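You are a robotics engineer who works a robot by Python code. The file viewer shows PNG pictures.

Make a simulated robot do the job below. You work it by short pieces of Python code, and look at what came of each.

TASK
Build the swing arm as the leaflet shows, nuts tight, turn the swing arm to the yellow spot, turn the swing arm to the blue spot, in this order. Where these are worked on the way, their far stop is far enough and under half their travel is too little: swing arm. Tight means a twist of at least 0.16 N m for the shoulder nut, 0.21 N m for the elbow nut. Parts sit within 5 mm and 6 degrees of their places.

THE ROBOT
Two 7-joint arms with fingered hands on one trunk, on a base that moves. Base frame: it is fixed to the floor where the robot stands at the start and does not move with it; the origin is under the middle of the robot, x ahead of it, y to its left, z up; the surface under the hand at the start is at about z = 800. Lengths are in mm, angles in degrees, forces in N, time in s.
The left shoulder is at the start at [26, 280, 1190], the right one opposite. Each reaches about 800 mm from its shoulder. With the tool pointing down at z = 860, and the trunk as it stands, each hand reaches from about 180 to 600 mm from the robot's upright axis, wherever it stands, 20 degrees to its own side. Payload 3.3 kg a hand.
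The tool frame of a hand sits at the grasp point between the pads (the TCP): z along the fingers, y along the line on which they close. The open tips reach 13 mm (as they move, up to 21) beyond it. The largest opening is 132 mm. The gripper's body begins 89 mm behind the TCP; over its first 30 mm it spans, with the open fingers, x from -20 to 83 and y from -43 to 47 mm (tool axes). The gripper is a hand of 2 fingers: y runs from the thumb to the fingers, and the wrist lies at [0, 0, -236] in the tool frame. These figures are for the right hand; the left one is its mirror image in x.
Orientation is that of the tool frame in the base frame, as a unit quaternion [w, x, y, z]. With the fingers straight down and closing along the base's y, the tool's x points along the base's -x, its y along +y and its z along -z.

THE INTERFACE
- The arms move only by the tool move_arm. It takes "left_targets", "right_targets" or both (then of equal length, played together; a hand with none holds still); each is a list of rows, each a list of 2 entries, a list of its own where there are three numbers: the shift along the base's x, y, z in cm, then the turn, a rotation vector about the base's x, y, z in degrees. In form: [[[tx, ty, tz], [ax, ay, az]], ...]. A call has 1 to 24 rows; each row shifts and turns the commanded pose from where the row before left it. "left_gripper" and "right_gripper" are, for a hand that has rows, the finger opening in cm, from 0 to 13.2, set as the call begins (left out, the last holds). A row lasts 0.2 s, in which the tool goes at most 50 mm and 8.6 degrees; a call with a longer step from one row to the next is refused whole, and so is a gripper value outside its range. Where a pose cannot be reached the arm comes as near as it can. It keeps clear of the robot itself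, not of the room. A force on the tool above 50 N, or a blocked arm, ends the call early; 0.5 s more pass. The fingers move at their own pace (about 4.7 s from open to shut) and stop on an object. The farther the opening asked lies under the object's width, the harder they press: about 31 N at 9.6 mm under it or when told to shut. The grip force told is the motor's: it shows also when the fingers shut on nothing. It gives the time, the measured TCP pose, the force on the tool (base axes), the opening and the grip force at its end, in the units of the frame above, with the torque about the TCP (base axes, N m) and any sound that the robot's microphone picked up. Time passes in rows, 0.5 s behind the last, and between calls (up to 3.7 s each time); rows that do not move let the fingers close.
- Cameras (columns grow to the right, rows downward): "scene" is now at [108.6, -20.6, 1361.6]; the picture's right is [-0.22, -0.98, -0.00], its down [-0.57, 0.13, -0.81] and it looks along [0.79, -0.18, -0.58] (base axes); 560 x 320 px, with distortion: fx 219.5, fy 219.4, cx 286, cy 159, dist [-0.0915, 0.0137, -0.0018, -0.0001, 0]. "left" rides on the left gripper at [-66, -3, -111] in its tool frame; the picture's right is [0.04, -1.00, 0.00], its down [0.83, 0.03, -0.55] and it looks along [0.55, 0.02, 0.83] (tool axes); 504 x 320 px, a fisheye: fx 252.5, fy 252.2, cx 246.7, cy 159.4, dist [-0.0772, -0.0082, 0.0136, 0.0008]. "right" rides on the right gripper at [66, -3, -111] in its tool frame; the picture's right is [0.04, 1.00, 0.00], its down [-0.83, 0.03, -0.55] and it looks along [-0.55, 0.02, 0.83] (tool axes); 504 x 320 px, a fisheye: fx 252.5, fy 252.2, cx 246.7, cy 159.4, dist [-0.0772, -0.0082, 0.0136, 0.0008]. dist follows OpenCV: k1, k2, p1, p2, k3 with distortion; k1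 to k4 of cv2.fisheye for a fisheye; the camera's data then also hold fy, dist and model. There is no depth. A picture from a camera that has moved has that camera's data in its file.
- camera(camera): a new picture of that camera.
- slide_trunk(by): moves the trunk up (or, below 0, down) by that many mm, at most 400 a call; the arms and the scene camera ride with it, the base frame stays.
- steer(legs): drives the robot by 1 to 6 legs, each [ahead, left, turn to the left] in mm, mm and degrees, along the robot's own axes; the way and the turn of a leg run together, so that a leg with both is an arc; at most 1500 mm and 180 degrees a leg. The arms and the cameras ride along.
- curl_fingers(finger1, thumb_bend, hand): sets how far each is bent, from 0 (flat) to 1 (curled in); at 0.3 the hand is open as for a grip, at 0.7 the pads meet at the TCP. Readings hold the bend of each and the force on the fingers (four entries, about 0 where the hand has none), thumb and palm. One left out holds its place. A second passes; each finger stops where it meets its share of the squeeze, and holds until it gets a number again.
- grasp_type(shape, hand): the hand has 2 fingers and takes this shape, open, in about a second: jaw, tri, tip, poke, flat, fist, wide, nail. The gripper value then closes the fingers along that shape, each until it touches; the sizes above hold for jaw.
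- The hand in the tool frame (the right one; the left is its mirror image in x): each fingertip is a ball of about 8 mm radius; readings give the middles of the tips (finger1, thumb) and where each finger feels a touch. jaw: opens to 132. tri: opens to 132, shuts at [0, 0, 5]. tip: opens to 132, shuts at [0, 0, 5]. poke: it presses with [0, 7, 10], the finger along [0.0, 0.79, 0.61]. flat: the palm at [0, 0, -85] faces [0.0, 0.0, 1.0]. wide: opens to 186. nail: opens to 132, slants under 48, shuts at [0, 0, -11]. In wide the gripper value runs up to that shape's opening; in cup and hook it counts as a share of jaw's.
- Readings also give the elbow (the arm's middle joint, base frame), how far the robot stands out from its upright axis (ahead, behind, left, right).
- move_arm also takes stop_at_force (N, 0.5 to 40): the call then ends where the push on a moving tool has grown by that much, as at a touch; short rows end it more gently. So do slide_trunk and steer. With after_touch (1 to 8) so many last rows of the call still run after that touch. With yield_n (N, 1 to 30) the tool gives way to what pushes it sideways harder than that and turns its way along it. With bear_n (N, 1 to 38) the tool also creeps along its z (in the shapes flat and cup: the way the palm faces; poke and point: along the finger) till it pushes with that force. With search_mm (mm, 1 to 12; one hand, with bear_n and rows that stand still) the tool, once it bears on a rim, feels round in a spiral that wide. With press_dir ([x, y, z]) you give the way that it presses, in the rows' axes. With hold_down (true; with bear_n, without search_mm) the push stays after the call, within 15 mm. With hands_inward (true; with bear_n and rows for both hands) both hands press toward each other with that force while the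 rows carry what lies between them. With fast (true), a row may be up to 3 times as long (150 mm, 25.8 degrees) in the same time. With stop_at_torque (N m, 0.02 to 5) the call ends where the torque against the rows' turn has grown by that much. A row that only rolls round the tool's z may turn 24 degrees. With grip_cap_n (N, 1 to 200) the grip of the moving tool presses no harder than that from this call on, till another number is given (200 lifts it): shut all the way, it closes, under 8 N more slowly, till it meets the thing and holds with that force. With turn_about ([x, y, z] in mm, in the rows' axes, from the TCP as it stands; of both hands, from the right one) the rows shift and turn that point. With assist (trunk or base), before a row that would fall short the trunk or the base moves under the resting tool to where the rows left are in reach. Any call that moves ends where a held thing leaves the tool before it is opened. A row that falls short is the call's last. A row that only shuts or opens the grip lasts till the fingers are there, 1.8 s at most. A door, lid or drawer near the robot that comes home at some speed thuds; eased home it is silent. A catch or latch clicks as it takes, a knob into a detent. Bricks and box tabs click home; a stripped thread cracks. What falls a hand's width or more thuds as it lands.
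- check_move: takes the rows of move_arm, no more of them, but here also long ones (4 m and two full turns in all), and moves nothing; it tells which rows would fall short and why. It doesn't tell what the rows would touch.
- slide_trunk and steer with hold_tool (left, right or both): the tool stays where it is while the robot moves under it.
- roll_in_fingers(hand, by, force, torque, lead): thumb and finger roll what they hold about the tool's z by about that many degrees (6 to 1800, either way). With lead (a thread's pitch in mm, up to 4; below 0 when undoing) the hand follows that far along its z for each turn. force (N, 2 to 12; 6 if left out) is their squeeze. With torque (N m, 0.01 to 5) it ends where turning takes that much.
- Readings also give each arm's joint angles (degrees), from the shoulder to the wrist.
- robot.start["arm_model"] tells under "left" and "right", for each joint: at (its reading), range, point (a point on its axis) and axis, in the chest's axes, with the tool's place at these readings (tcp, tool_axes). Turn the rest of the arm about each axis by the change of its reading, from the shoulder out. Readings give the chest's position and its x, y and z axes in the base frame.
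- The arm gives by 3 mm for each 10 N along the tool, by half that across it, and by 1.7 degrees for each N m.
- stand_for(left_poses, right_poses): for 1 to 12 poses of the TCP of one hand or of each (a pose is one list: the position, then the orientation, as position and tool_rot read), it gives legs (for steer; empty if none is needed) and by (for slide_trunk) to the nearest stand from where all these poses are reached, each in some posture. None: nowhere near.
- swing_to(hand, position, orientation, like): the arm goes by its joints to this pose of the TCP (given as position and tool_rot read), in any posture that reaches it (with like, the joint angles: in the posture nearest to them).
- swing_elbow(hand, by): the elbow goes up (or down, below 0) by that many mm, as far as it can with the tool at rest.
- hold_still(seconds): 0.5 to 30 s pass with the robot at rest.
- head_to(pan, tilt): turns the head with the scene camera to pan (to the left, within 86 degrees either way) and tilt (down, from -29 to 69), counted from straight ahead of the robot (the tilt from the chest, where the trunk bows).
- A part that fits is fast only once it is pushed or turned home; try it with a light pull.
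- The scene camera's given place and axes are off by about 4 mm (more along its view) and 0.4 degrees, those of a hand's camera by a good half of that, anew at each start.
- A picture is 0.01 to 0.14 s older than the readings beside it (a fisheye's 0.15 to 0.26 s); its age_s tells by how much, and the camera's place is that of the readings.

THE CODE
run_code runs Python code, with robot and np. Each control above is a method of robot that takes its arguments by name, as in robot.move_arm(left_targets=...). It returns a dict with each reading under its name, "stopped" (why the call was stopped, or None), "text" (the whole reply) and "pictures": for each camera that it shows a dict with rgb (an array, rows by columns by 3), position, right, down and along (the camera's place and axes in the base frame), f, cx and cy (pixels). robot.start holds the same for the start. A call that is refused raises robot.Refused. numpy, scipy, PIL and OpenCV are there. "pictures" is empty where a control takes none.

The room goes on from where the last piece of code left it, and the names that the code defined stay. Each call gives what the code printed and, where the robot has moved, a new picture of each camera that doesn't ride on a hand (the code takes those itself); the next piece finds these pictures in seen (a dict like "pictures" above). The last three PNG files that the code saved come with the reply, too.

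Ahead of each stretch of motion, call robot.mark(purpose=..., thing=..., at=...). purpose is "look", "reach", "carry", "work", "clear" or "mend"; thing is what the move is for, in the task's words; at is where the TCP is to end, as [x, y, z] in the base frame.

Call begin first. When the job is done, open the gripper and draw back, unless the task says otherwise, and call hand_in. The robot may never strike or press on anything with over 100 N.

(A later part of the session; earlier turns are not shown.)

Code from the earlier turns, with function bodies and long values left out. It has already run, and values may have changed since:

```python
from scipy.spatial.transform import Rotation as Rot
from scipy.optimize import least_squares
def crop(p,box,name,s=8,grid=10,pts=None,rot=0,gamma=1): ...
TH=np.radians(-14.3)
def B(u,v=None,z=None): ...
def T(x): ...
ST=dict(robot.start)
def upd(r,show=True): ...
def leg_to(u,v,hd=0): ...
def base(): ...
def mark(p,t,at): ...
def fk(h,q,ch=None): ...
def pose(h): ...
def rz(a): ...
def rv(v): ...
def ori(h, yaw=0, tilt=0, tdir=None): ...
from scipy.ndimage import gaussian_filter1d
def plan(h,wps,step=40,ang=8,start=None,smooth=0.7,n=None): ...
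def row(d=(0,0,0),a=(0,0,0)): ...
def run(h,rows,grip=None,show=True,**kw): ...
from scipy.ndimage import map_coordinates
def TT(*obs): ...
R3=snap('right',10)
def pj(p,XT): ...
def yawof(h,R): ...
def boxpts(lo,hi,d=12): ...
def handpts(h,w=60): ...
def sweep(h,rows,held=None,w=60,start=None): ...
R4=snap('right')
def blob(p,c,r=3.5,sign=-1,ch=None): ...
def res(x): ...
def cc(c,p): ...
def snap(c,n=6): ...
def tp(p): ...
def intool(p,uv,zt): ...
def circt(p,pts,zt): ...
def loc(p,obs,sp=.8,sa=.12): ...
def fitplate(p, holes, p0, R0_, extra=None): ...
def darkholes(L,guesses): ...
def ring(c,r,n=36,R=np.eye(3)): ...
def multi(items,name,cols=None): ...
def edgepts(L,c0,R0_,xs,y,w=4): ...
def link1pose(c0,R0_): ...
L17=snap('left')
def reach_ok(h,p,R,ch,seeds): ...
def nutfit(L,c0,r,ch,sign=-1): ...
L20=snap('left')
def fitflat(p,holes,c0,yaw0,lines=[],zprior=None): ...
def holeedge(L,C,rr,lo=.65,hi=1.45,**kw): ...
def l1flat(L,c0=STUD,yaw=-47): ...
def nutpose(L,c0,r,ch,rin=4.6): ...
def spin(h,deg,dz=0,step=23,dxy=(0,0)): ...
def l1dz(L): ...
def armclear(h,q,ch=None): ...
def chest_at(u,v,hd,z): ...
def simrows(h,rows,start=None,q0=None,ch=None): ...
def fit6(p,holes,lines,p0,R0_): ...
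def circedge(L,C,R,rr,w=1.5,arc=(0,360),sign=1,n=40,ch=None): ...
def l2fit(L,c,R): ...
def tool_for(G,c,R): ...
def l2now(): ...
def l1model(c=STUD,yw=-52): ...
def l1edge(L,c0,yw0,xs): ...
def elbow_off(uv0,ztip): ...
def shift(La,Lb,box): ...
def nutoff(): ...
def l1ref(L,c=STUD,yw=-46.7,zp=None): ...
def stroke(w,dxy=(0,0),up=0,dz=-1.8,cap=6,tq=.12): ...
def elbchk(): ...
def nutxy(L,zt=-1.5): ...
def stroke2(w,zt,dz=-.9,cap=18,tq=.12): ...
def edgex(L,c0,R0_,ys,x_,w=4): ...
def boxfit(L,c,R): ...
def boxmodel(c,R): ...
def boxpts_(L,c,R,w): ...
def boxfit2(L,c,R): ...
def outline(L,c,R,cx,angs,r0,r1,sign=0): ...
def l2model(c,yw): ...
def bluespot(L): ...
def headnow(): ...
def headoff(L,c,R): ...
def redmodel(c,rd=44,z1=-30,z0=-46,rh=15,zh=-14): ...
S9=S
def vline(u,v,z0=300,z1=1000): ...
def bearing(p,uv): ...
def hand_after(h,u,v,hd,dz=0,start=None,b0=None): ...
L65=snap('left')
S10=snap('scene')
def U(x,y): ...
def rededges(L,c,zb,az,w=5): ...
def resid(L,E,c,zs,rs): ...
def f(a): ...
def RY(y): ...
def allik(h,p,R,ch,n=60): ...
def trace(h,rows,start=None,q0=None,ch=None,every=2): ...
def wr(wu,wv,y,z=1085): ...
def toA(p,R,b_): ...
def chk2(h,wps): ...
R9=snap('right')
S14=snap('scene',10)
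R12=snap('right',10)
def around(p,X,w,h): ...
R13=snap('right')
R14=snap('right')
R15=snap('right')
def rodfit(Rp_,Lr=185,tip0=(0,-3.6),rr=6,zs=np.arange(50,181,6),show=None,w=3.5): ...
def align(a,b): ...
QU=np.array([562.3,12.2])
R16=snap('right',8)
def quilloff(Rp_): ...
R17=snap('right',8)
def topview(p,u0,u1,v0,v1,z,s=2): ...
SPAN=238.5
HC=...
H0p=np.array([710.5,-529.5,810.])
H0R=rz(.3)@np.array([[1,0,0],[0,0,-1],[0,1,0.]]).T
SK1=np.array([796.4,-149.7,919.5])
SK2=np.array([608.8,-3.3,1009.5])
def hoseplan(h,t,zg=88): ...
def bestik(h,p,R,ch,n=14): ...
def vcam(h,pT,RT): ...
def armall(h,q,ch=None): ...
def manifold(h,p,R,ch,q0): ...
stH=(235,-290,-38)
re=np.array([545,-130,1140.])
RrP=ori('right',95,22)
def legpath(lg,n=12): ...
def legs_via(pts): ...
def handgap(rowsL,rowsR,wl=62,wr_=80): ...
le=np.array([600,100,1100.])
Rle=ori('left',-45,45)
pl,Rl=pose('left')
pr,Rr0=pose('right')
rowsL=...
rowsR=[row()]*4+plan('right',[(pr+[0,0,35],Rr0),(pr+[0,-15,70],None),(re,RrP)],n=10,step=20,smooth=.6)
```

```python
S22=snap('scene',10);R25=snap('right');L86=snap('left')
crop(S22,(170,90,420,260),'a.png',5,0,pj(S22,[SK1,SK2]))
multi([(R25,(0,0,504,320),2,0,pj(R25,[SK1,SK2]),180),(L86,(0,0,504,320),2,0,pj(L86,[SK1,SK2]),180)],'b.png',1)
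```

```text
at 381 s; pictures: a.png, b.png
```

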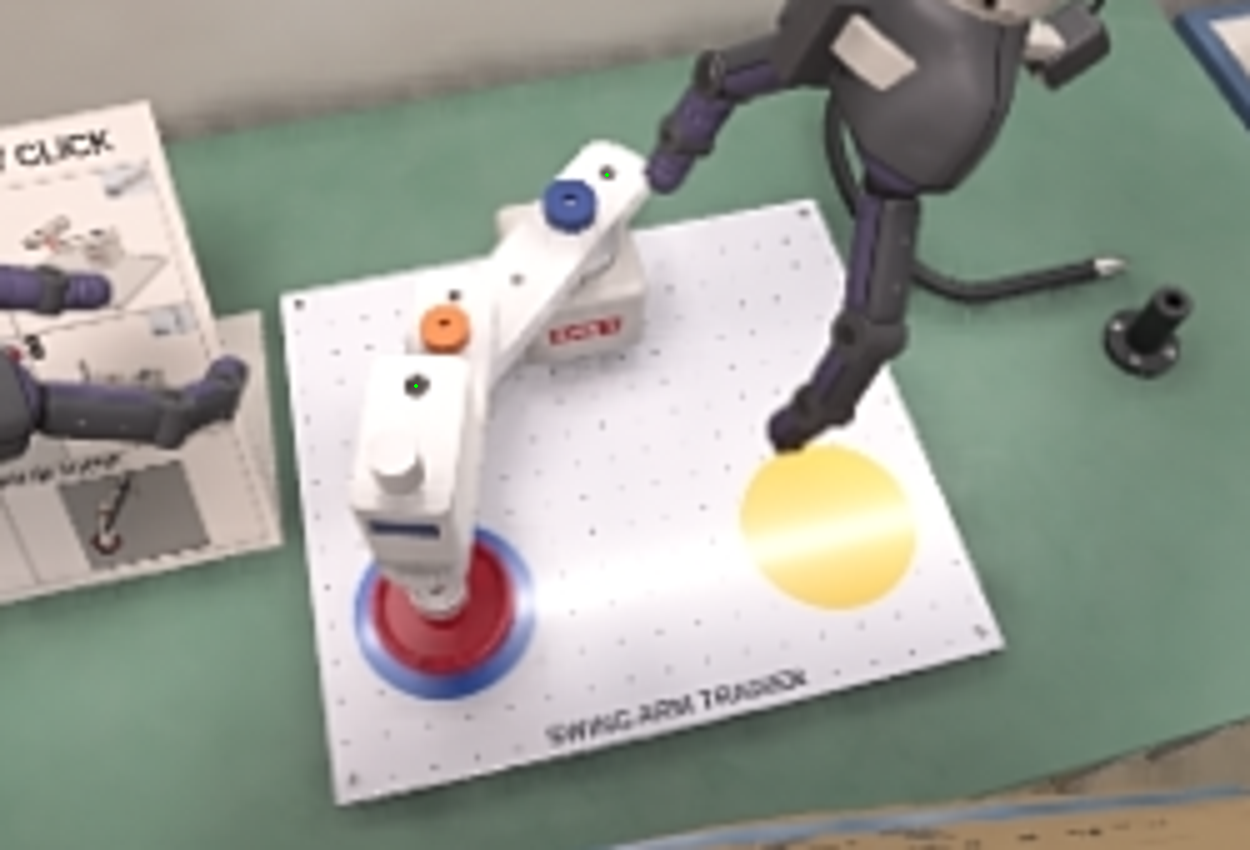

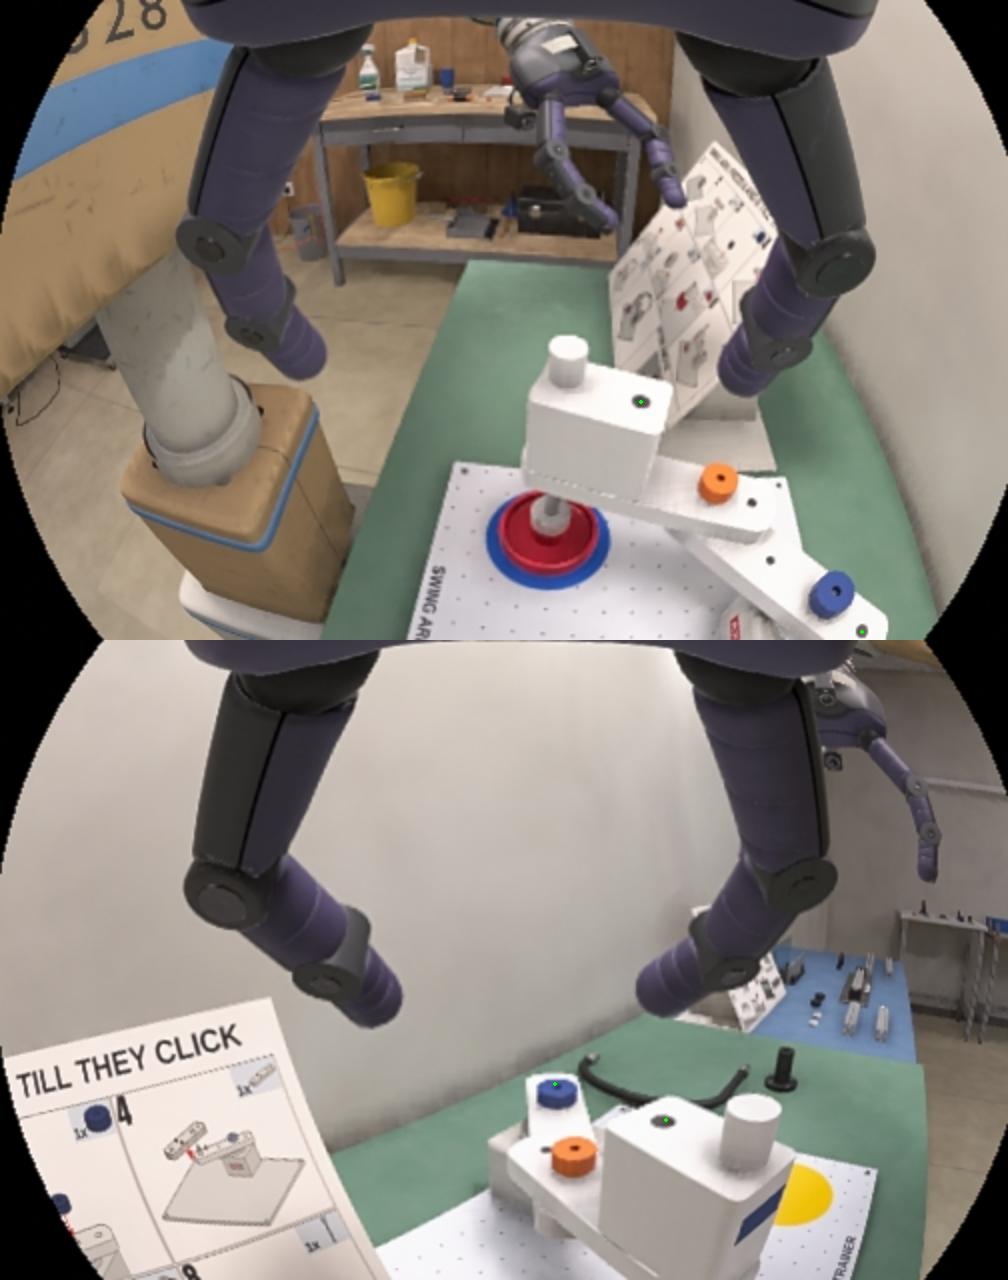

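```python
pk,Rk,pf,Rf,GH=hoseplan('left',50,92)
mark('reach','hose',pk)
bN=np.array([*base()[0],base()[1]])
lgs=legs_via([bN*(1-t)+np.array(stH)*t for t in(1/3,2/3,1)]);print(np.round(lgs))
r=upd(robot.steer(legs=lgs));print(base())
r=upd(robot.head_to(pan=42,tilt=50),False)
S23=snap('scene',10);R26=snap('right');L87=snap('left')
PH=H0p+HC@H0R.T
crop(S23,(0,0,560,320),'a.png',3,0,pj(S23,np.vstack([[SK1,SK2],PH])))
multi([(R26,(0,0,504,320),2,0,pj(R26,np.vstack([[SK1,SK2],PH])),180),(L87,(0,0,504,320),2,0,pj(L87,PH),180)],'b.png',1)
```

```text
[[  3. -94. -14.]
 [ 26. -90. -14.]
 [ 47. -81. -14.]]
t 384.2 stopped: None
   left T [ 579.1 -461.7 1099.9] F [-0.  -0.6  0.8] M [ 0.02  0.03 -0.02] w 62.3 g 0.0 j [ 69  39 -70 133 -66 -34  27]
   right T [ 378.6 -590.8 1140.9] F [-0.6 -0.1  0.4] M [-0.03 -0.01  0.01] w 108.4 g 0.1 j [ 123   41 -113  132  -50   17    5]
(array([ 231.8, -290.3]), np.float64(-37.9))
at 386 s; pictures: scene, a.png, b.png
```

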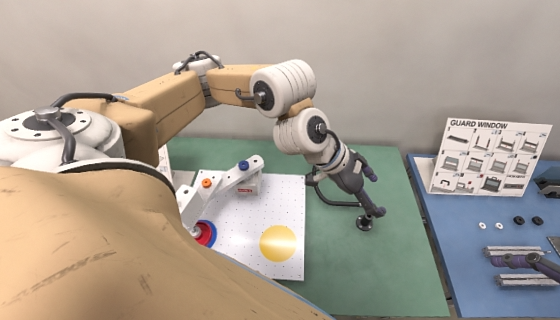

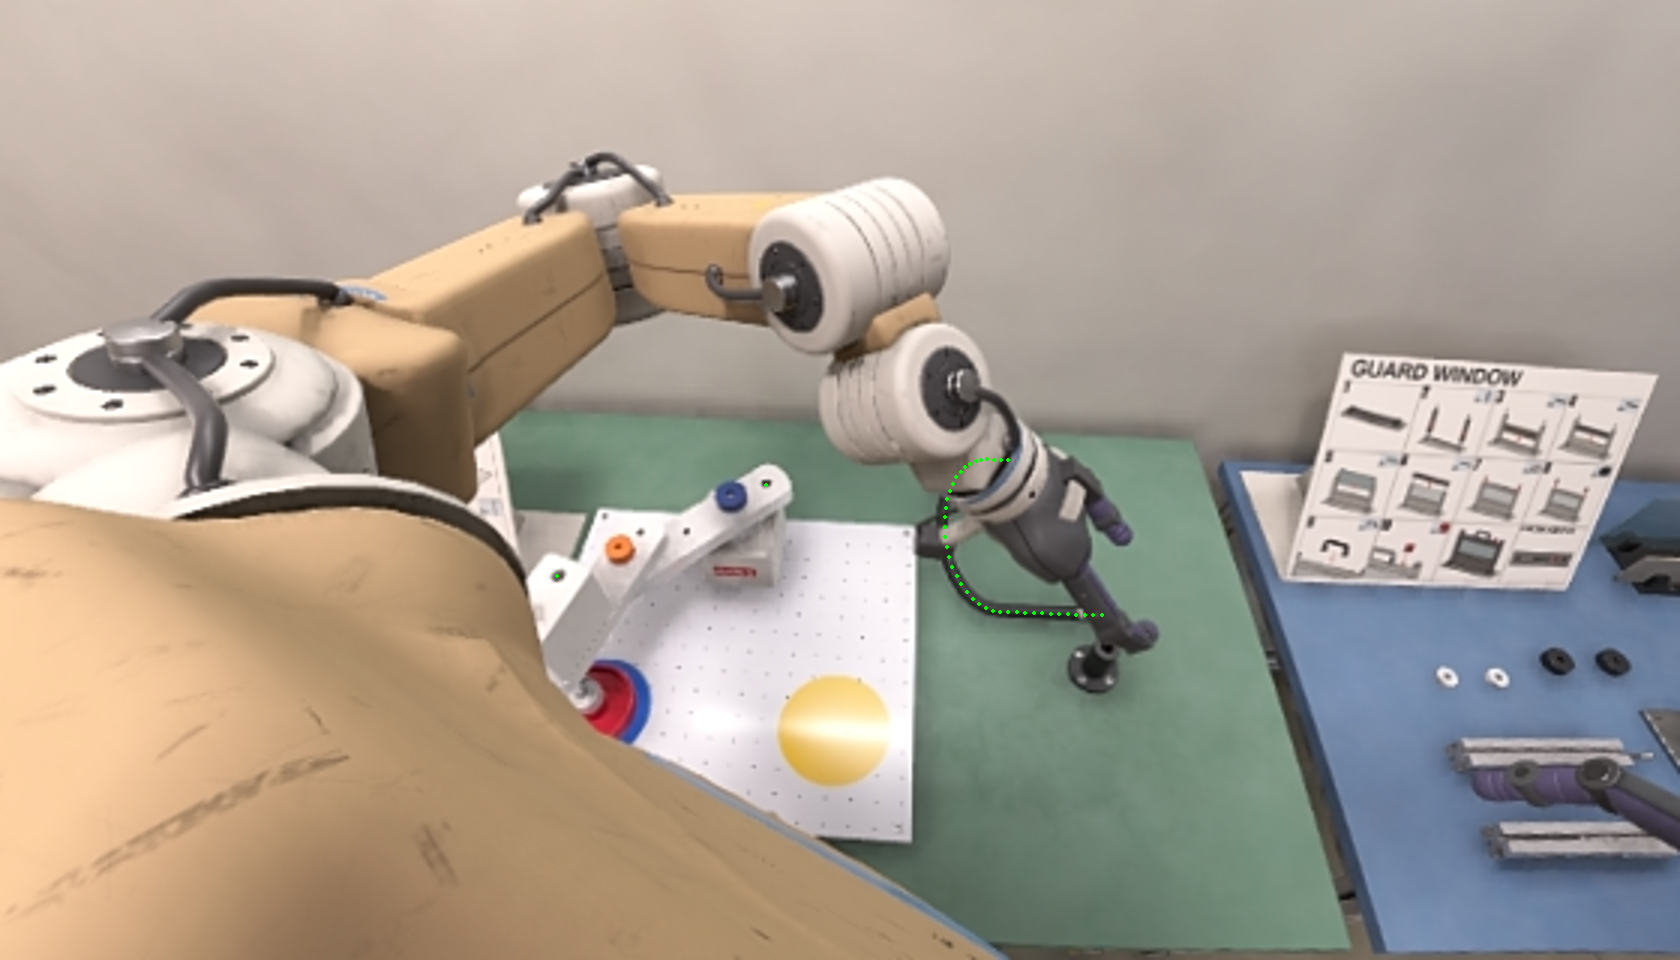

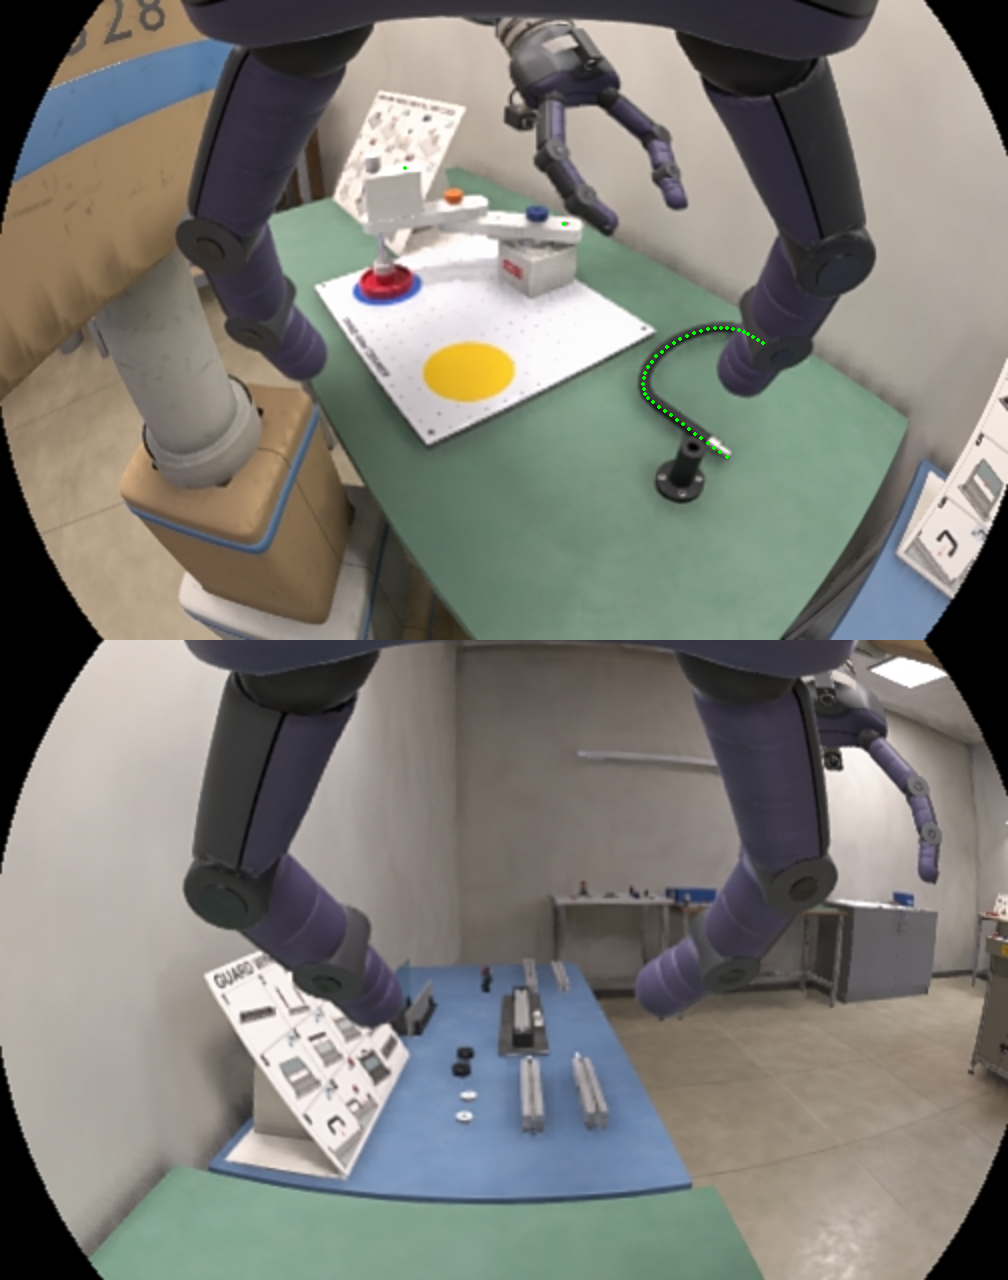

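```python
p0,R0_=pose('left');pre=pk+[0,18,48]
A_=align(R0_[:,2],Rk[:,2]);R1a=A_@R0_;roll=Rot.from_matrix(R1a.T@Rk).as_rotvec(degrees=True)[2];roll=roll-360 if roll>0 else roll
print(Rot.from_matrix(A_).as_rotvec(degrees=True),roll)
fr=np.array([.14,.16,.16,.15,.12,.1,.08,.05,.04]);dd=pre-p0
rows=[row(dd*fr[0],Rot.from_matrix(A_).as_rotvec(degrees=True))]+[row(dd*x,Rk[:,2]*roll/8) for x in fr[1:]]
sweep('left',rows,w=50);q=trace('left',rows,every=1);print(armall('left',q))
print(robot.check_move(left_targets=rows+[row(pk-pre)])['text'])
```

```text
[-5.03  0.65 -0.8 ] -179.21664601045924
9 rows {('hand', 'rod'): (81, 8), ('hand', 'board'): (61, 6), ('hand', 'flange'): (82, 8), ('hand', 'ped'): (116, 6), ('hand', 'link1'): (84, 8)}
0 [ 597. -454. 1067.] [ 54  48 -68 129 -45 -34   0] 0.0 [ 687.  -36. 1232.]
1 [ 618. -447. 1029.] [ 46  50 -67 122 -36 -30   8] 0.0 [ 673.  -14. 1214.]
2 [ 639. -440.  990.] [ 39  50 -65 114 -30 -24  20] 0.0 [ 661.   -3. 1198.]
3 [ 659. -433.  954.] [ 34  49 -62 106 -27 -18  34] 0.0 [ 649.    1. 1183.]
4 [ 675. -428.  926.] [ 30  47 -59  98 -27 -14  50] 0.0 [ 638.   -1. 1169.]
5 [ 688. -423.  902.] [ 27  44 -54  91 -28 -10  67] 0.0 [ 628.   -6. 1156.]
6 [ 698. -420.  883.] [ 24  41 -49  84 -30  -7  84] 0.0 [ 618.  -13. 1143.]
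7 [ 705. -417.  871.] [ 22  38 -44  80 -33  -6 101] 0.0 [ 609.  -19. 1133.]
8 [ 710. -416.  861.] [ 20  35 -38  75 -37  -5 118] 0.0 [ 600.  -27. 1124.]
{'ped': 139, 'link1': 120, 'estud': 146, 'link2': 148, 'head': 102, 'quill': 94}
every row is in reach
left fingertips at the last pose, as now bent (base frame): [[618.0, -609.0, 810.0], [542.0, -590.0, 810.0]]
at 386 s; pictures: scene
```

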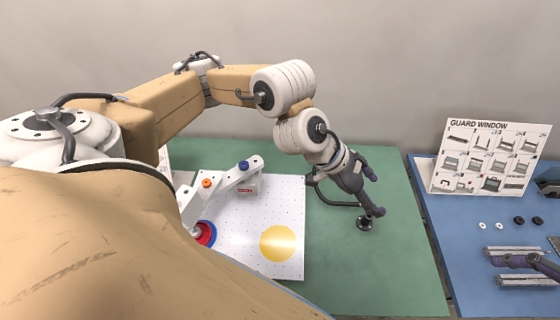

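```python
pre=pk+[0,18,85];dd=pre-p0
fr=np.array([.12,.13,.13,.13,.12,.12,.1,.08,.07])
rows=[row(dd*fr[0],Rot.from_matrix(A_).as_rotvec(degrees=True))]+[row(dd*x,Rk[:,2]*roll/8) for x in fr[1:]]
q=simrows('left',rows);print(armall('left',q))
try:
    r=run('left',rows,grip=42)
    q=np.array(ST['left_joint angles']);print(T(ST['left_elbow']),armall('left',q))
    q=simrows('left',plan('left',[(pk,Rk)],step=15));print(T(fk('left',q)[2][3]),armall('left',q))
except robot.Refused as e: print(e)
```

```text
q end [ 23.  40. -42.  85. -36.  -8. 127.] max err 0.0 arm clear 198
{'link1': 145, 'head': 123, 'quill': 114}
row 2 steps farther than a row can; nothing moved
at 386 s; pictures: scene
```

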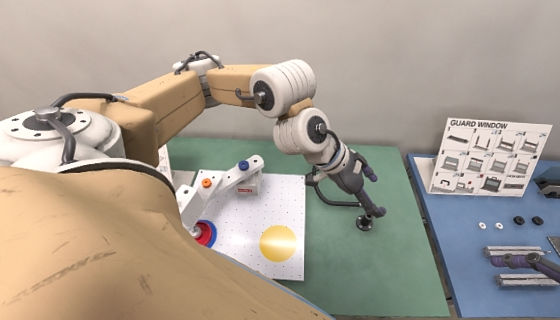

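```python
R27=snap('right');L88=snap('left',8);print(tp(L88))
crop(L88,(0,0,504,320),'a.png',3,0,pj(L88,PH))
crop(R27,(100,100,380,320),'b.png',5,0,None,180)
```

```text
(array([ 579.39, -460.08, 1100.51]), array([[ 0.02, -1.  ,  0.02],
       [-0.71, -0.03, -0.71],
       [ 0.71, -0.  , -0.71]]))
at 386 s; pictures: a.png, b.png
```

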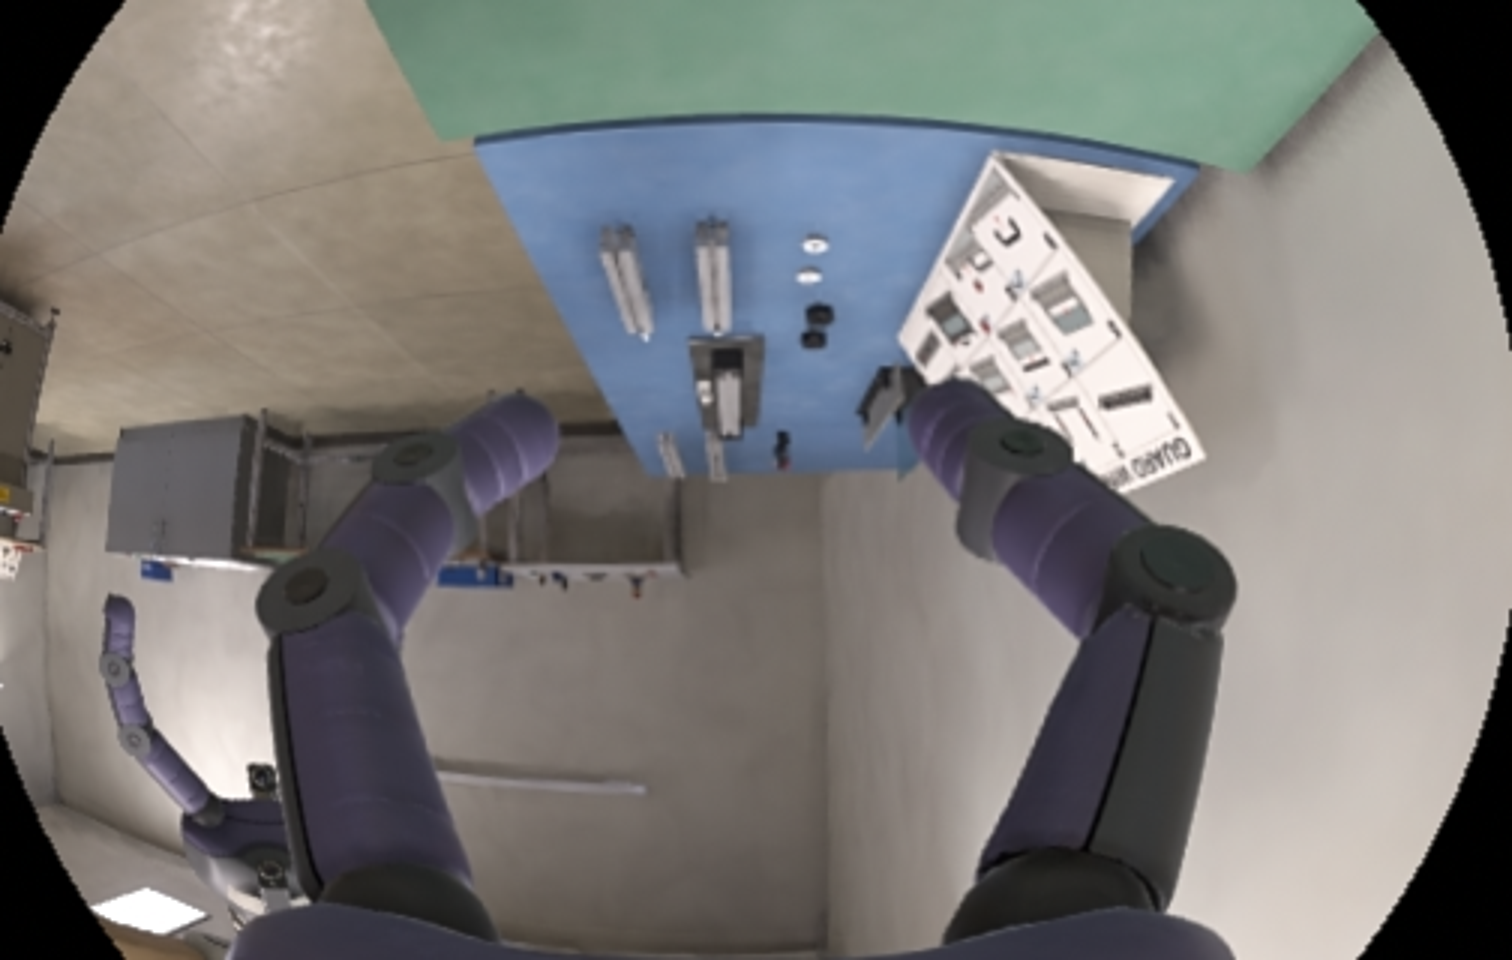

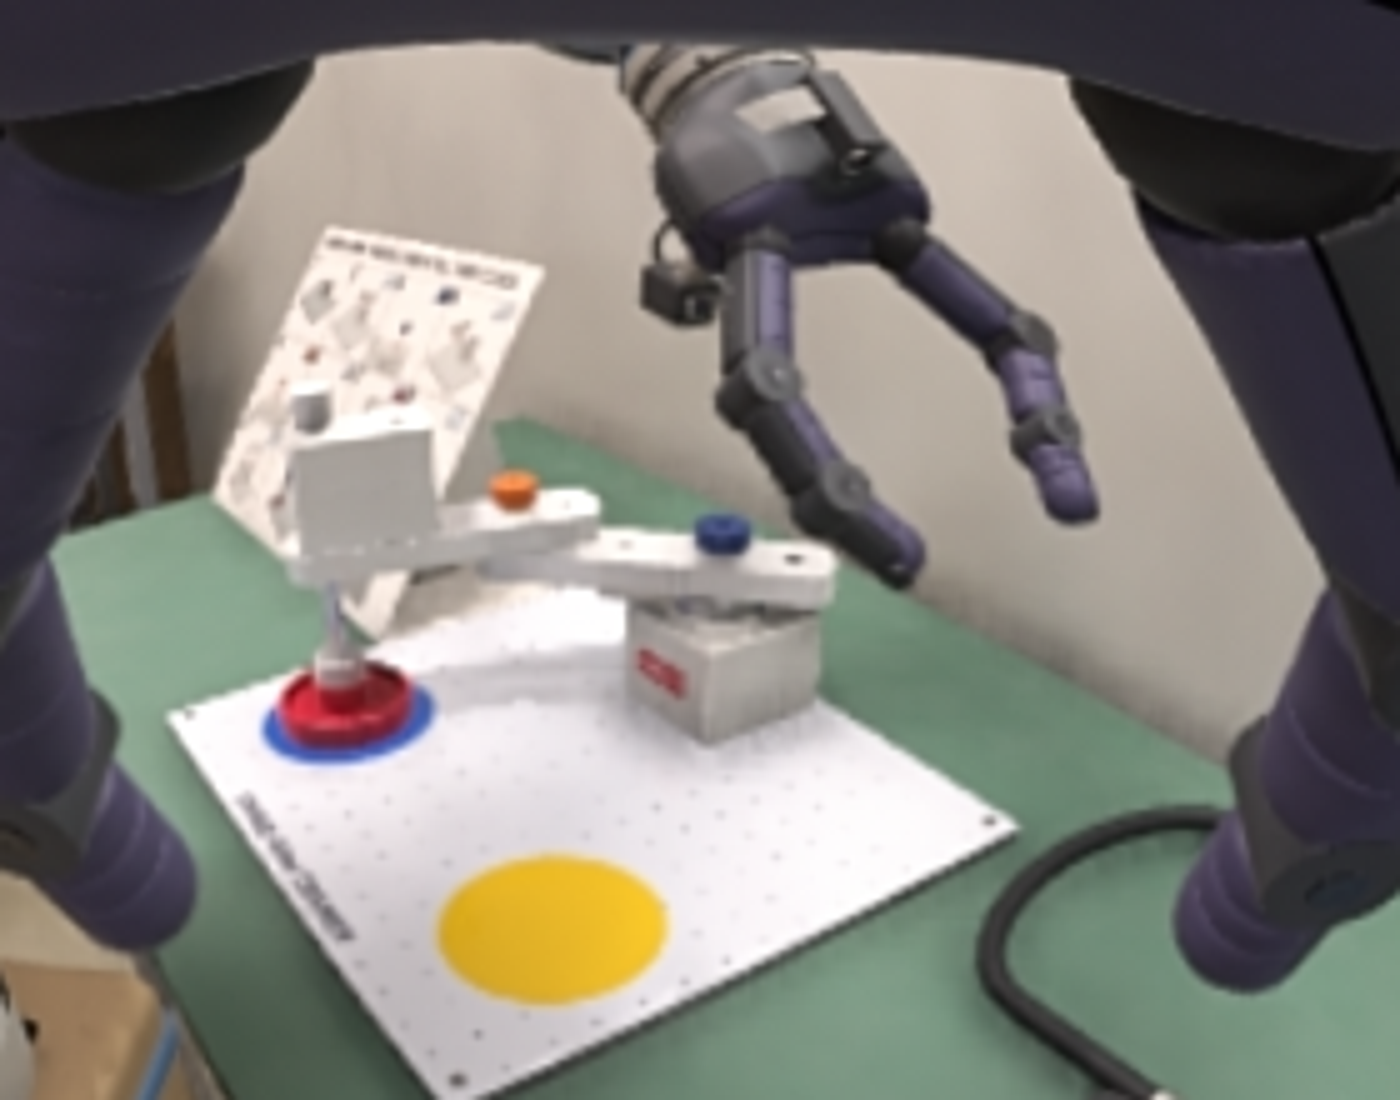

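```python
Rmid=rv(Rot.from_matrix(A_).as_rotvec(degrees=True)/2)@R0_@rz(roll/2)
rows=plan('left',[(p0+dd*.55,Rmid),(pre,Rk)],ang=8.3);print(len(rows))
q=simrows('left',rows);print(armall('left',q))
r=run('left',rows,grip=42)
q=np.array(ST['left_joint angles']);print(T(ST['left_elbow']),armall('left',q))
q=simrows('left',plan('left',[(pk,Rk)],step=15));print(T(fk('left',q)[2][3]),armall('left',q))
```

```text
22
q end [ 25.  42. -46.  86. -34.  -7. 129.] max err 0.0 arm clear 199
{'link1': 145, 'head': 128, 'quill': 122}
t 390.8 stopped: None
   left joints allow a turn about the tool's z of : [340.0, -100.0]
   left T [ 711.4 -414.7  898.8] F [-0.4  0.4  0.5] M [-0.    0.02  0.  ] w 42.1 g 0.0 j [ 25  42 -46  86 -34  -7 129]
   right T [ 378.7 -588.9 1142. ] F [-0.8 -0.1  0.1] M [ 0.05  0.   -0.03] w 108.4 g 0.1 j [ 123   41 -113  132  -50   17    5]
[ 619.19   -7.7  1151.1 ] {'link1': 145, 'head': 129, 'quill': 123}
q end [ 27.  29. -52.  58. -27.   5. 117.] max err 0.0 arm clear 210
[ 605.5   -67.64 1123.04] {'ped': 116, 'link1': 105, 'estud': 148, 'link2': 145, 'head': 112, 'quill': 113, 'board': 118}
at 391 s; pictures: scene
```

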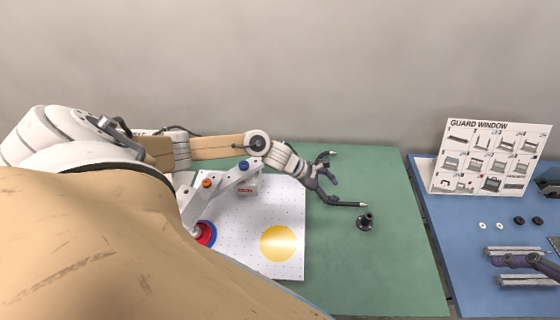

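```python
R27=snap('right');L88=snap('left',8);print(tp(L88))
crop(L88,(0,0,504,320),'a.png',3,0,pj(L88,PH))
crop(R27,(100,100,380,320),'b.png',5,0,None,180)
```

```text
(array([ 711.56, -414.2 ,  899.24]), array([[-0.01,  1.  ,  0.  ],
       [ 0.65,  0.  , -0.76],
       [-0.76, -0.  , -0.65]]))
at 391 s; pictures: a.png, b.png
```

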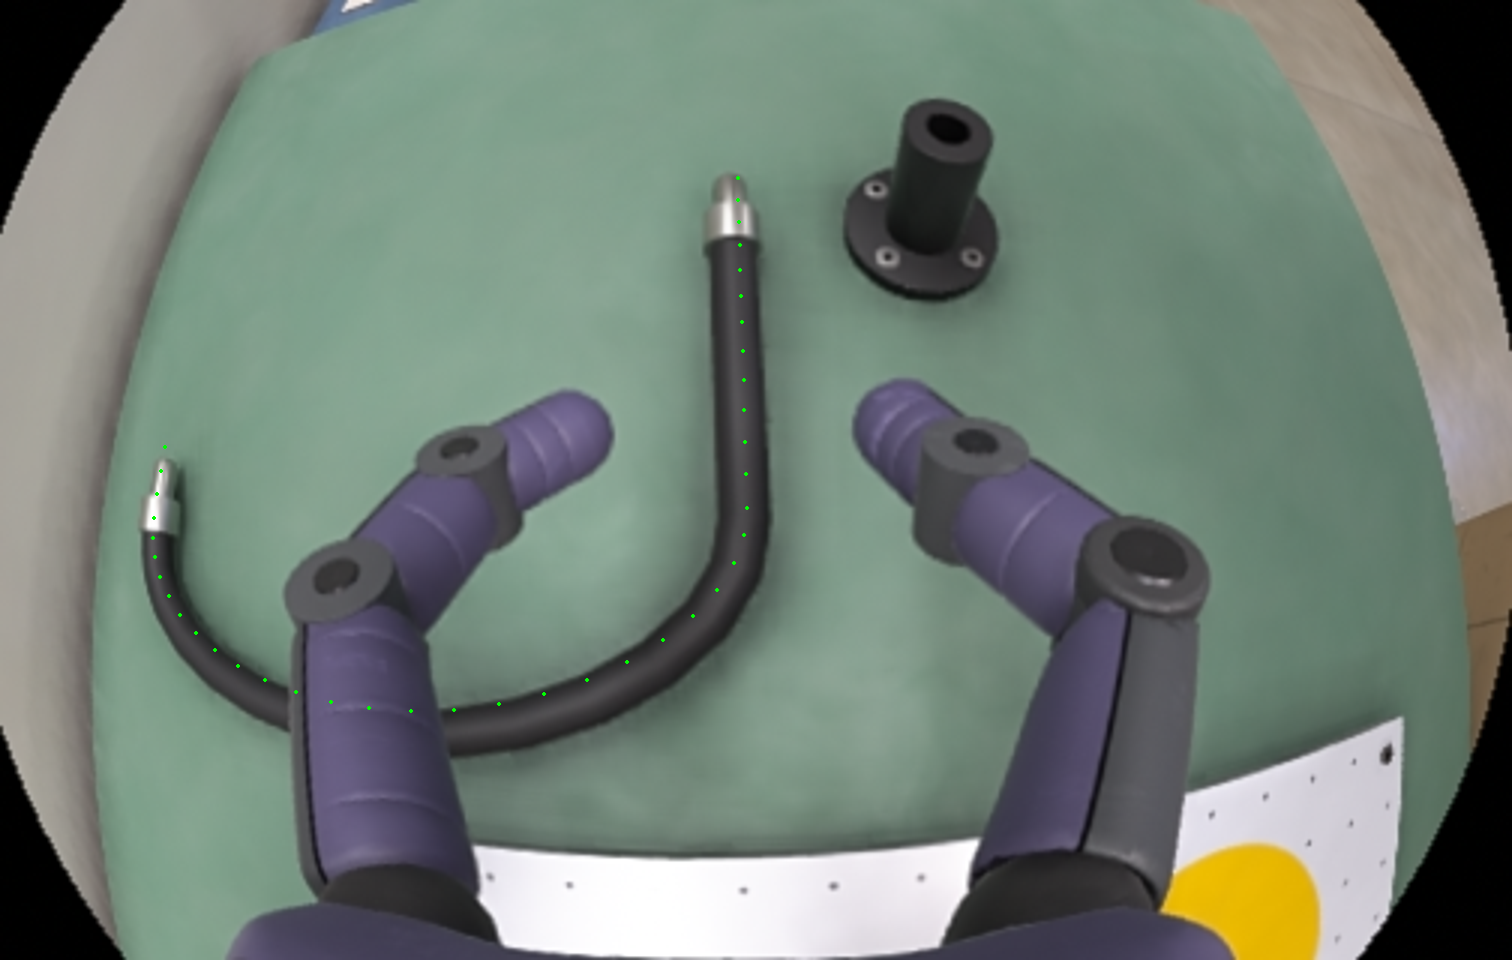

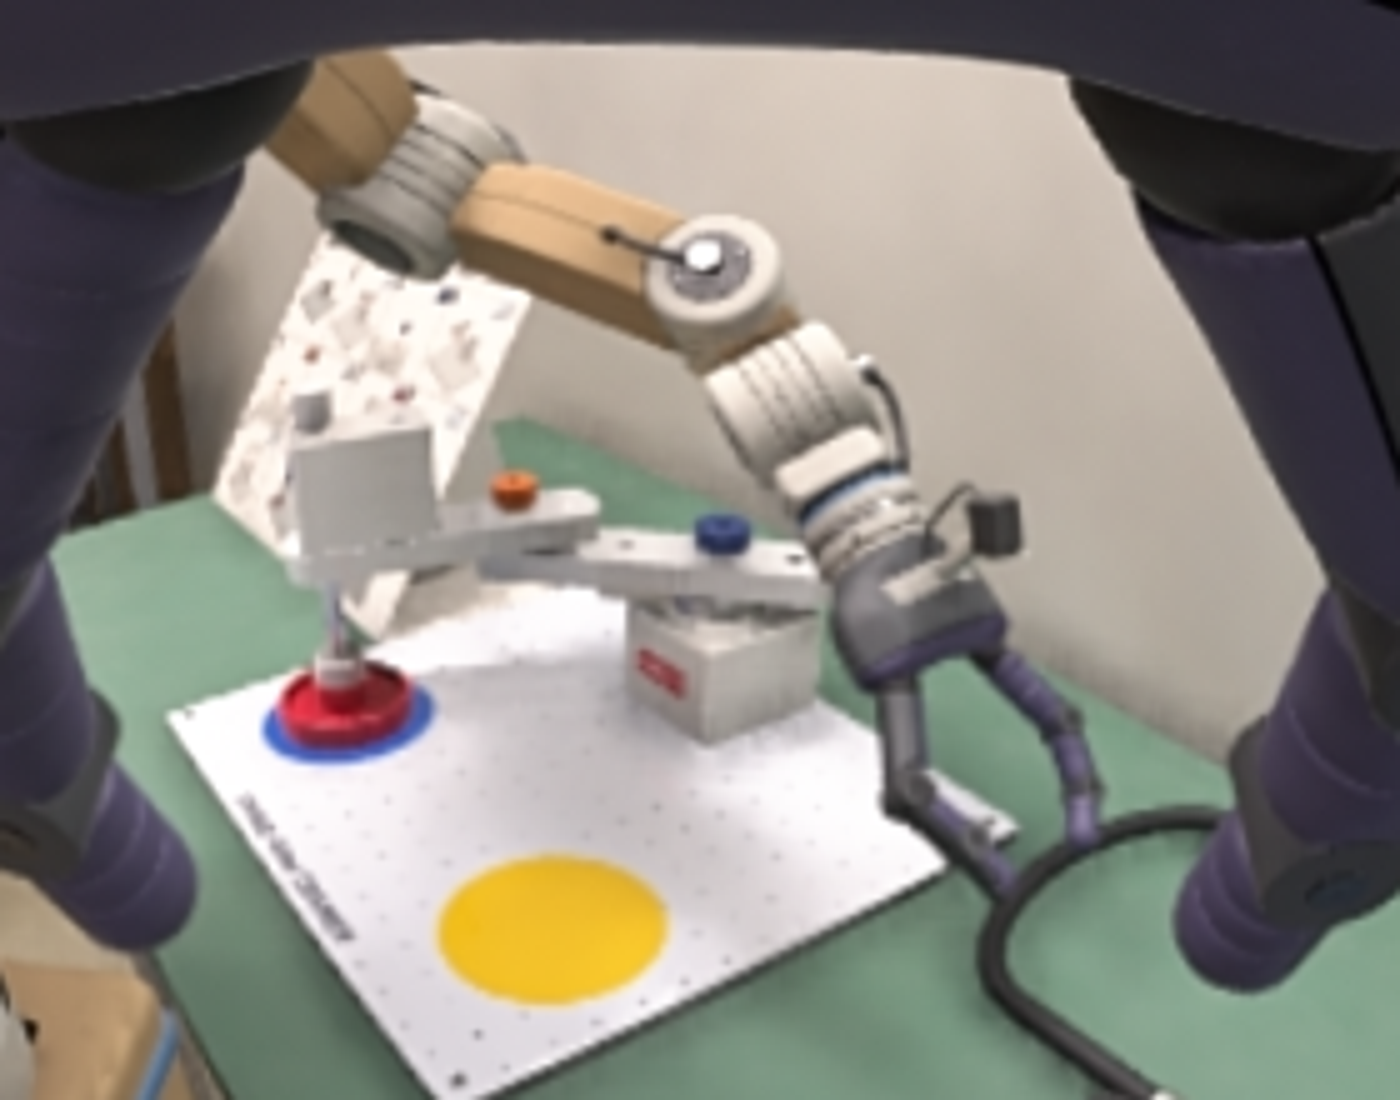

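```python
HS=[106.,62.]
def hosec(hs=None,n=60):
    z0,b=hs if hs is not None else HS;t=np.linspace(np.pi,0,n)
    return np.vstack([[[0,0,z] for z in np.linspace(16,z0,20)[:-1]],np.stack([SPAN/2*(1+np.cos(t)),0*t,z0+b*np.sin(t)],1)])
def hosemid(p,Hp,HR,w=9,mask=None):
    X=Hp+hosec()@HR.T;uv=pj(p,X);t=np.gradient(uv,axis=0);t/=np.linalg.norm(t,axis=1)[:,None];a=p['rgb'].astype(float);g_=a[...,1];out=[];Hh,Ww=g_.shape
    for i in range(2,len(X)-2):
        sc=p['f']/np.linalg.norm(X[i]-T(p['position']));n_=np.array([-t[i,1],t[i,0]]);s=np.linspace(-(7+w)*sc-1,(7+w)*sc+1,121);q=uv[i]+s[:,None]*n_
        if q.min()<0 or q[:,0].max()>Ww-1 or q[:,1].max()>Hh-1: continue
        v=map_coordinates(g_,[q[:,1],q[:,0]],order=1);d=gaussian_filter1d(np.gradient(v)/(s[1]-s[0]),.5/(s[1]-s[0]));i0,i1=d.argmin(),d.argmax();wd=(s[i1]-s[i0])/sc
        c=(q[i0]+q[i1])/2;col=a[int(c[1]+.5),int(c[0]+.5)]
        if 11<wd<19 and min(-d[i0],d[i1])>16 and col[2]-col[1]<14 and (mask is None or mask(c)): out.append(c)
    return np.array(out).reshape(-1,2)
def curveres(p,e,X):
    P_=pj(p,X);t=np.gradient(P_,axis=0);t/=np.linalg.norm(t,axis=1)[:,None];i=np.linalg.norm(e[:,None]-P_[None],axis=2).argmin(1);d=e-P_[i];return d[:,0]*t[i,1]-d[:,1]*t[i,0]
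views=[L88,R13,R14,R15,R4,R3,R12,S14,S9,S10,R26,L86,L17,L20]
Es=[hosemid(p,H0p+[1,1,1],H0R) for p in views];print([len(e) for e in Es])
def f(a):
    X=a[:3]+hosec(a[6:8],200)@(rv(a[3:6])@H0R).T;o=[]
    for k,(p,e) in enumerate(zip(views,Es)):
        if len(e): o+=list(curveres(p,e,X+a[8+3*k:11+3*k]))
    return o+list(a[8:]*.6)+list(pj(L88,a[:3]+a[8:11]+rv(a[3:6])@H0R@[0,0,-16])-[243.0,59.5])
s=least_squares(f,[*(H0p+[1,1,1]),0.01,0.01,0.01,*HS]+[0.01]*(3*len(views)),loss='soft_l1',f_scale=.5,max_nfev=25);print(s.x[:11],np.std(s.fun))
H0pf=s.x[:3]+s.x[8:11];H0Rf=rv(s.x[3:6])@H0R;HSf=s.x[6:8]
print([H0pf+H0Rf@x for x in([0,0,0],[0,0,90],[119,0,168],[SPAN,0,90])])
def ends(Hp,HR): return np.vstack([ring(Hp+HR@[x,0,z0+z],r_,12,HR) for x,z0 in((0,0),(SPAN,90)) for z,r_ in((-16,5),(0,9.5),(15,9.5))])
PP=np.vstack([H0pf+hosec(HSf)@H0Rf.T,ends(H0pf,H0Rf)])
multi([(L88,(215,45,275,115),11,10,pj(L88,PP)),(L88,(25,135,85,205),11,10,pj(L88,PP))],'a.png')
```

```text
[65, 62, 54, 30, 75, 75, 75, 75, 66, 75, 69, 42, 45, 32]
[ 711.72 -537.35  810.71   -0.93   -0.18    0.23  110.07   66.24    0.76    4.43   -5.96] 0.2791634706393907
[array([ 712.49, -532.93,  804.75]), array([ 711.66, -442.94,  803.29]), array([ 829.93, -363.85,  802.39]), array([ 950.15, -440.73,  804.03])]
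at 391 s; pictures: a.png
```

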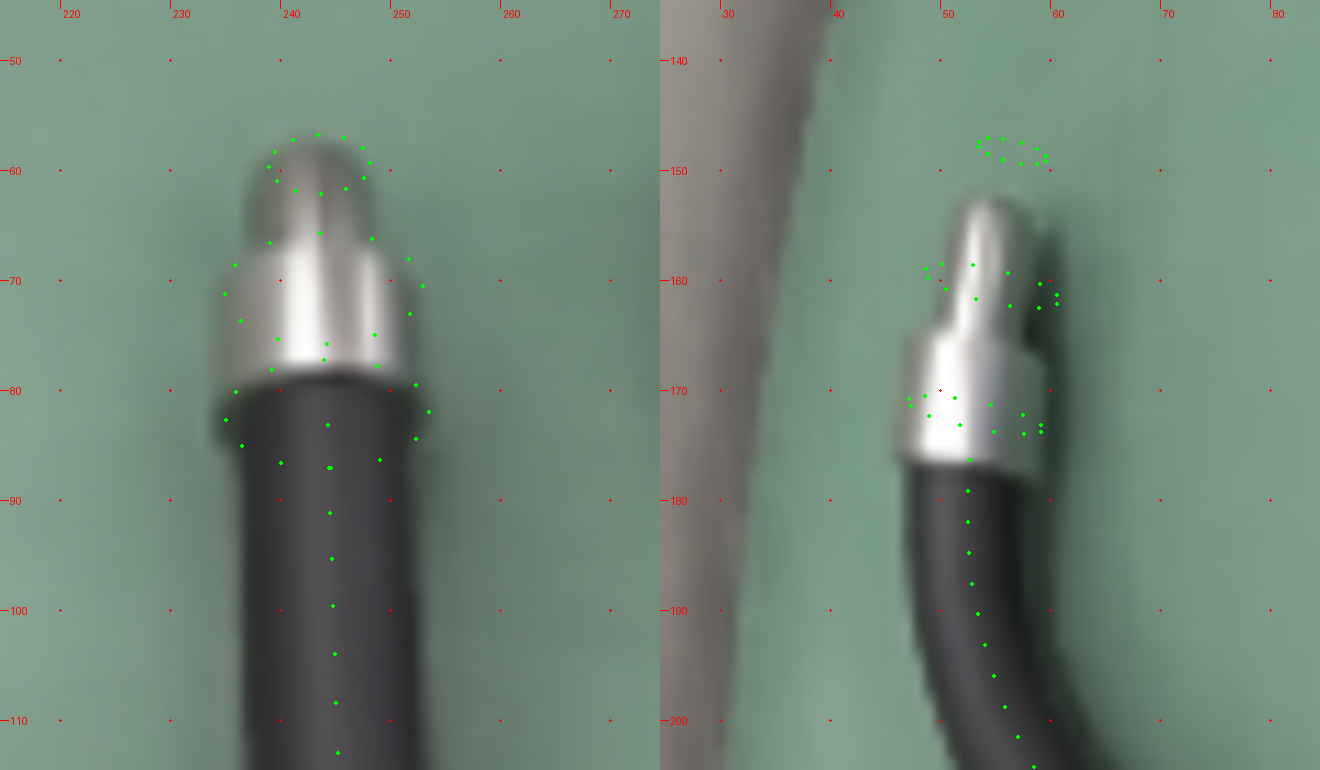

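```python
def f(a):
    HR=rv(a[3:6])@H0R;o=[];sp=a[9]
    C=hosec(a[6:8],200)*[sp/SPAN,1,1];X=a[:3]+C@HR.T
    for k,(p,e) in enumerate(zip(views,Es)):
        o+=list(curveres(p,e,X+a[10+3*k:13+3*k])*.4)
    Hp=a[:3]+a[10:13];cam=T(L88['position'])
    for x,z0,tip,col in((0,0,59.8,78.3),(sp,a[8],153.6,176.7)):
        o.append(pj(L88,Hp+HR@[x,0,z0-16])[1]-tip)
        c=Hp+HR@[x,0,z0+15];d=HR.T@(cam-c);d[2]=0;d*=9.5/np.linalg.norm(d);o.append(pj(L88,c+HR@d)[1]-col)
    return o+list(a[10:]*.5)
s=least_squares(f,[*(H0p+[1,1,1]),0.01,0.01,0.01,*HS,90,SPAN]+[0.01]*(3*len(views)),max_nfev=25);print(s.x[:10],'\n',s.x[10:].reshape(-1,3).round(1).tolist(),np.std(s.fun))
HR=rv(s.x[3:6])@H0R;print([(s.x[:3]+HR@x).round(1) for x in([0,0,0],[0,0,90],[119,0,168],[SPAN,0,90])]);print((s.fun[:65]/.4).round(1))
```

```text
[ 712.14 -533.93  809.08   -0.4    -0.23    0.16  108.22   65.28   95.74  236.62] 
 [[-0.0, 3.4, -2.5], [-0.5, -0.2, -0.1], [-0.4, 0.7, 1.0], [-1.4, -0.4, -0.6], [0.3, -0.3, 0.3], [0.1, -0.4, 0.3], [-1.0, -0.8, -0.1], [0.3, -0.4, 0.4], [0.5, -0.2, 0.3], [0.4, -0.3, 0.3], [1.5, -1.1, 0.8], [0.4, 0.4, -0.3], [0.4, -0.1, 0.6], [-0.6, -0.3, -0.3]] 0.14524380987267094
[array([ 712.1, -533.9,  809.1]), array([ 711.4, -443.9,  808.4]), array([ 829.8, -365. ,  808.4]), array([ 949.9, -442. ,  809.4])]
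[-0.4 -0.4 -0.5 -0.6 -0.6 -0.5 -0.2 -0.1 -0.1  0.   0.  -0.2 -0.   0.1  0.1  0.1  0.2  0.6 -0.4 -0.3 -0.4  0.  -0.1 -0.5 -0.3 -0.1  0.1 -0.3 -0.6  0.   0.3
 -0.2  0.1  0.3  0.4  0.3  0.2  0.4  0.7  0.4  0.6  0.7  1.   1.1  1.1  1.   1.  -0.1 -0.1  1.   0.7 -0.2 -0.3 -0.5 -0.3 -0.5 -0.4 -0.6 -0.5 -1.1 -1.3 -1.6
 -1.6 -1.7 -2. ]
at 391 s; pictures: none, as the robot has not moved
```

```python
def holeuv(p,X,rr=6.3):
    sc=p['f']/np.linalg.norm(X-T(p['position']));return blob(p,pj(p,X),max(2.5,rr*sc*1.5))
for X,ps in((SK1,(R25,S22,S23,R26,R27,R16,R17,R9,R12,S9,S10,L65)),(SK2,(R25,L86,S22,S23,R26,R16,R17,R9,R12,S14,L65))):
    print(TT(*[(p,holeuv(p,X)) for p in ps]))
multi([(p,around(p,[949.5,-438,810],30,30),12,10,pj(p,[[949.5,v,810] for v in(-460,-444,-429)])) for p in(R13,R14,R4,R3)]+[(p,around(p,[712,-532,810],30,30),12,10,pj(p,[[712,v,810] for v in(-550,-534,-519)])) for p in(R13,R14,R4,R3)],'a.png',4)
```

```text
(array([ 800.48, -149.6 ,  916.92]), [[-1.0, -0.6], [-0.3, -0.1], [0.1, 0.1], [-0.2, -0.9], [4.1, -2.9], [-0.2, 2.2], [-0.6, 1.3], [0.5, 1.3], [0.2, 1.7], [-0.1, -0.3], [-0.3, -0.1], [-8.2, 2.2]])
(array([ 612.44,   -1.89, 1003.71]), [[-1.8, -2.8], [3.1, -3.7], [-0.6, 0.1], [0.4, -0.0], [0.3, 2.5], [-0.5, 1.1], [-1.1, -0.5], [-0.5, -0.0], [-1.5, 1.0], [-0.3, 0.2], [-4.0, -12.6]])
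at 391 s; pictures: a.png
```

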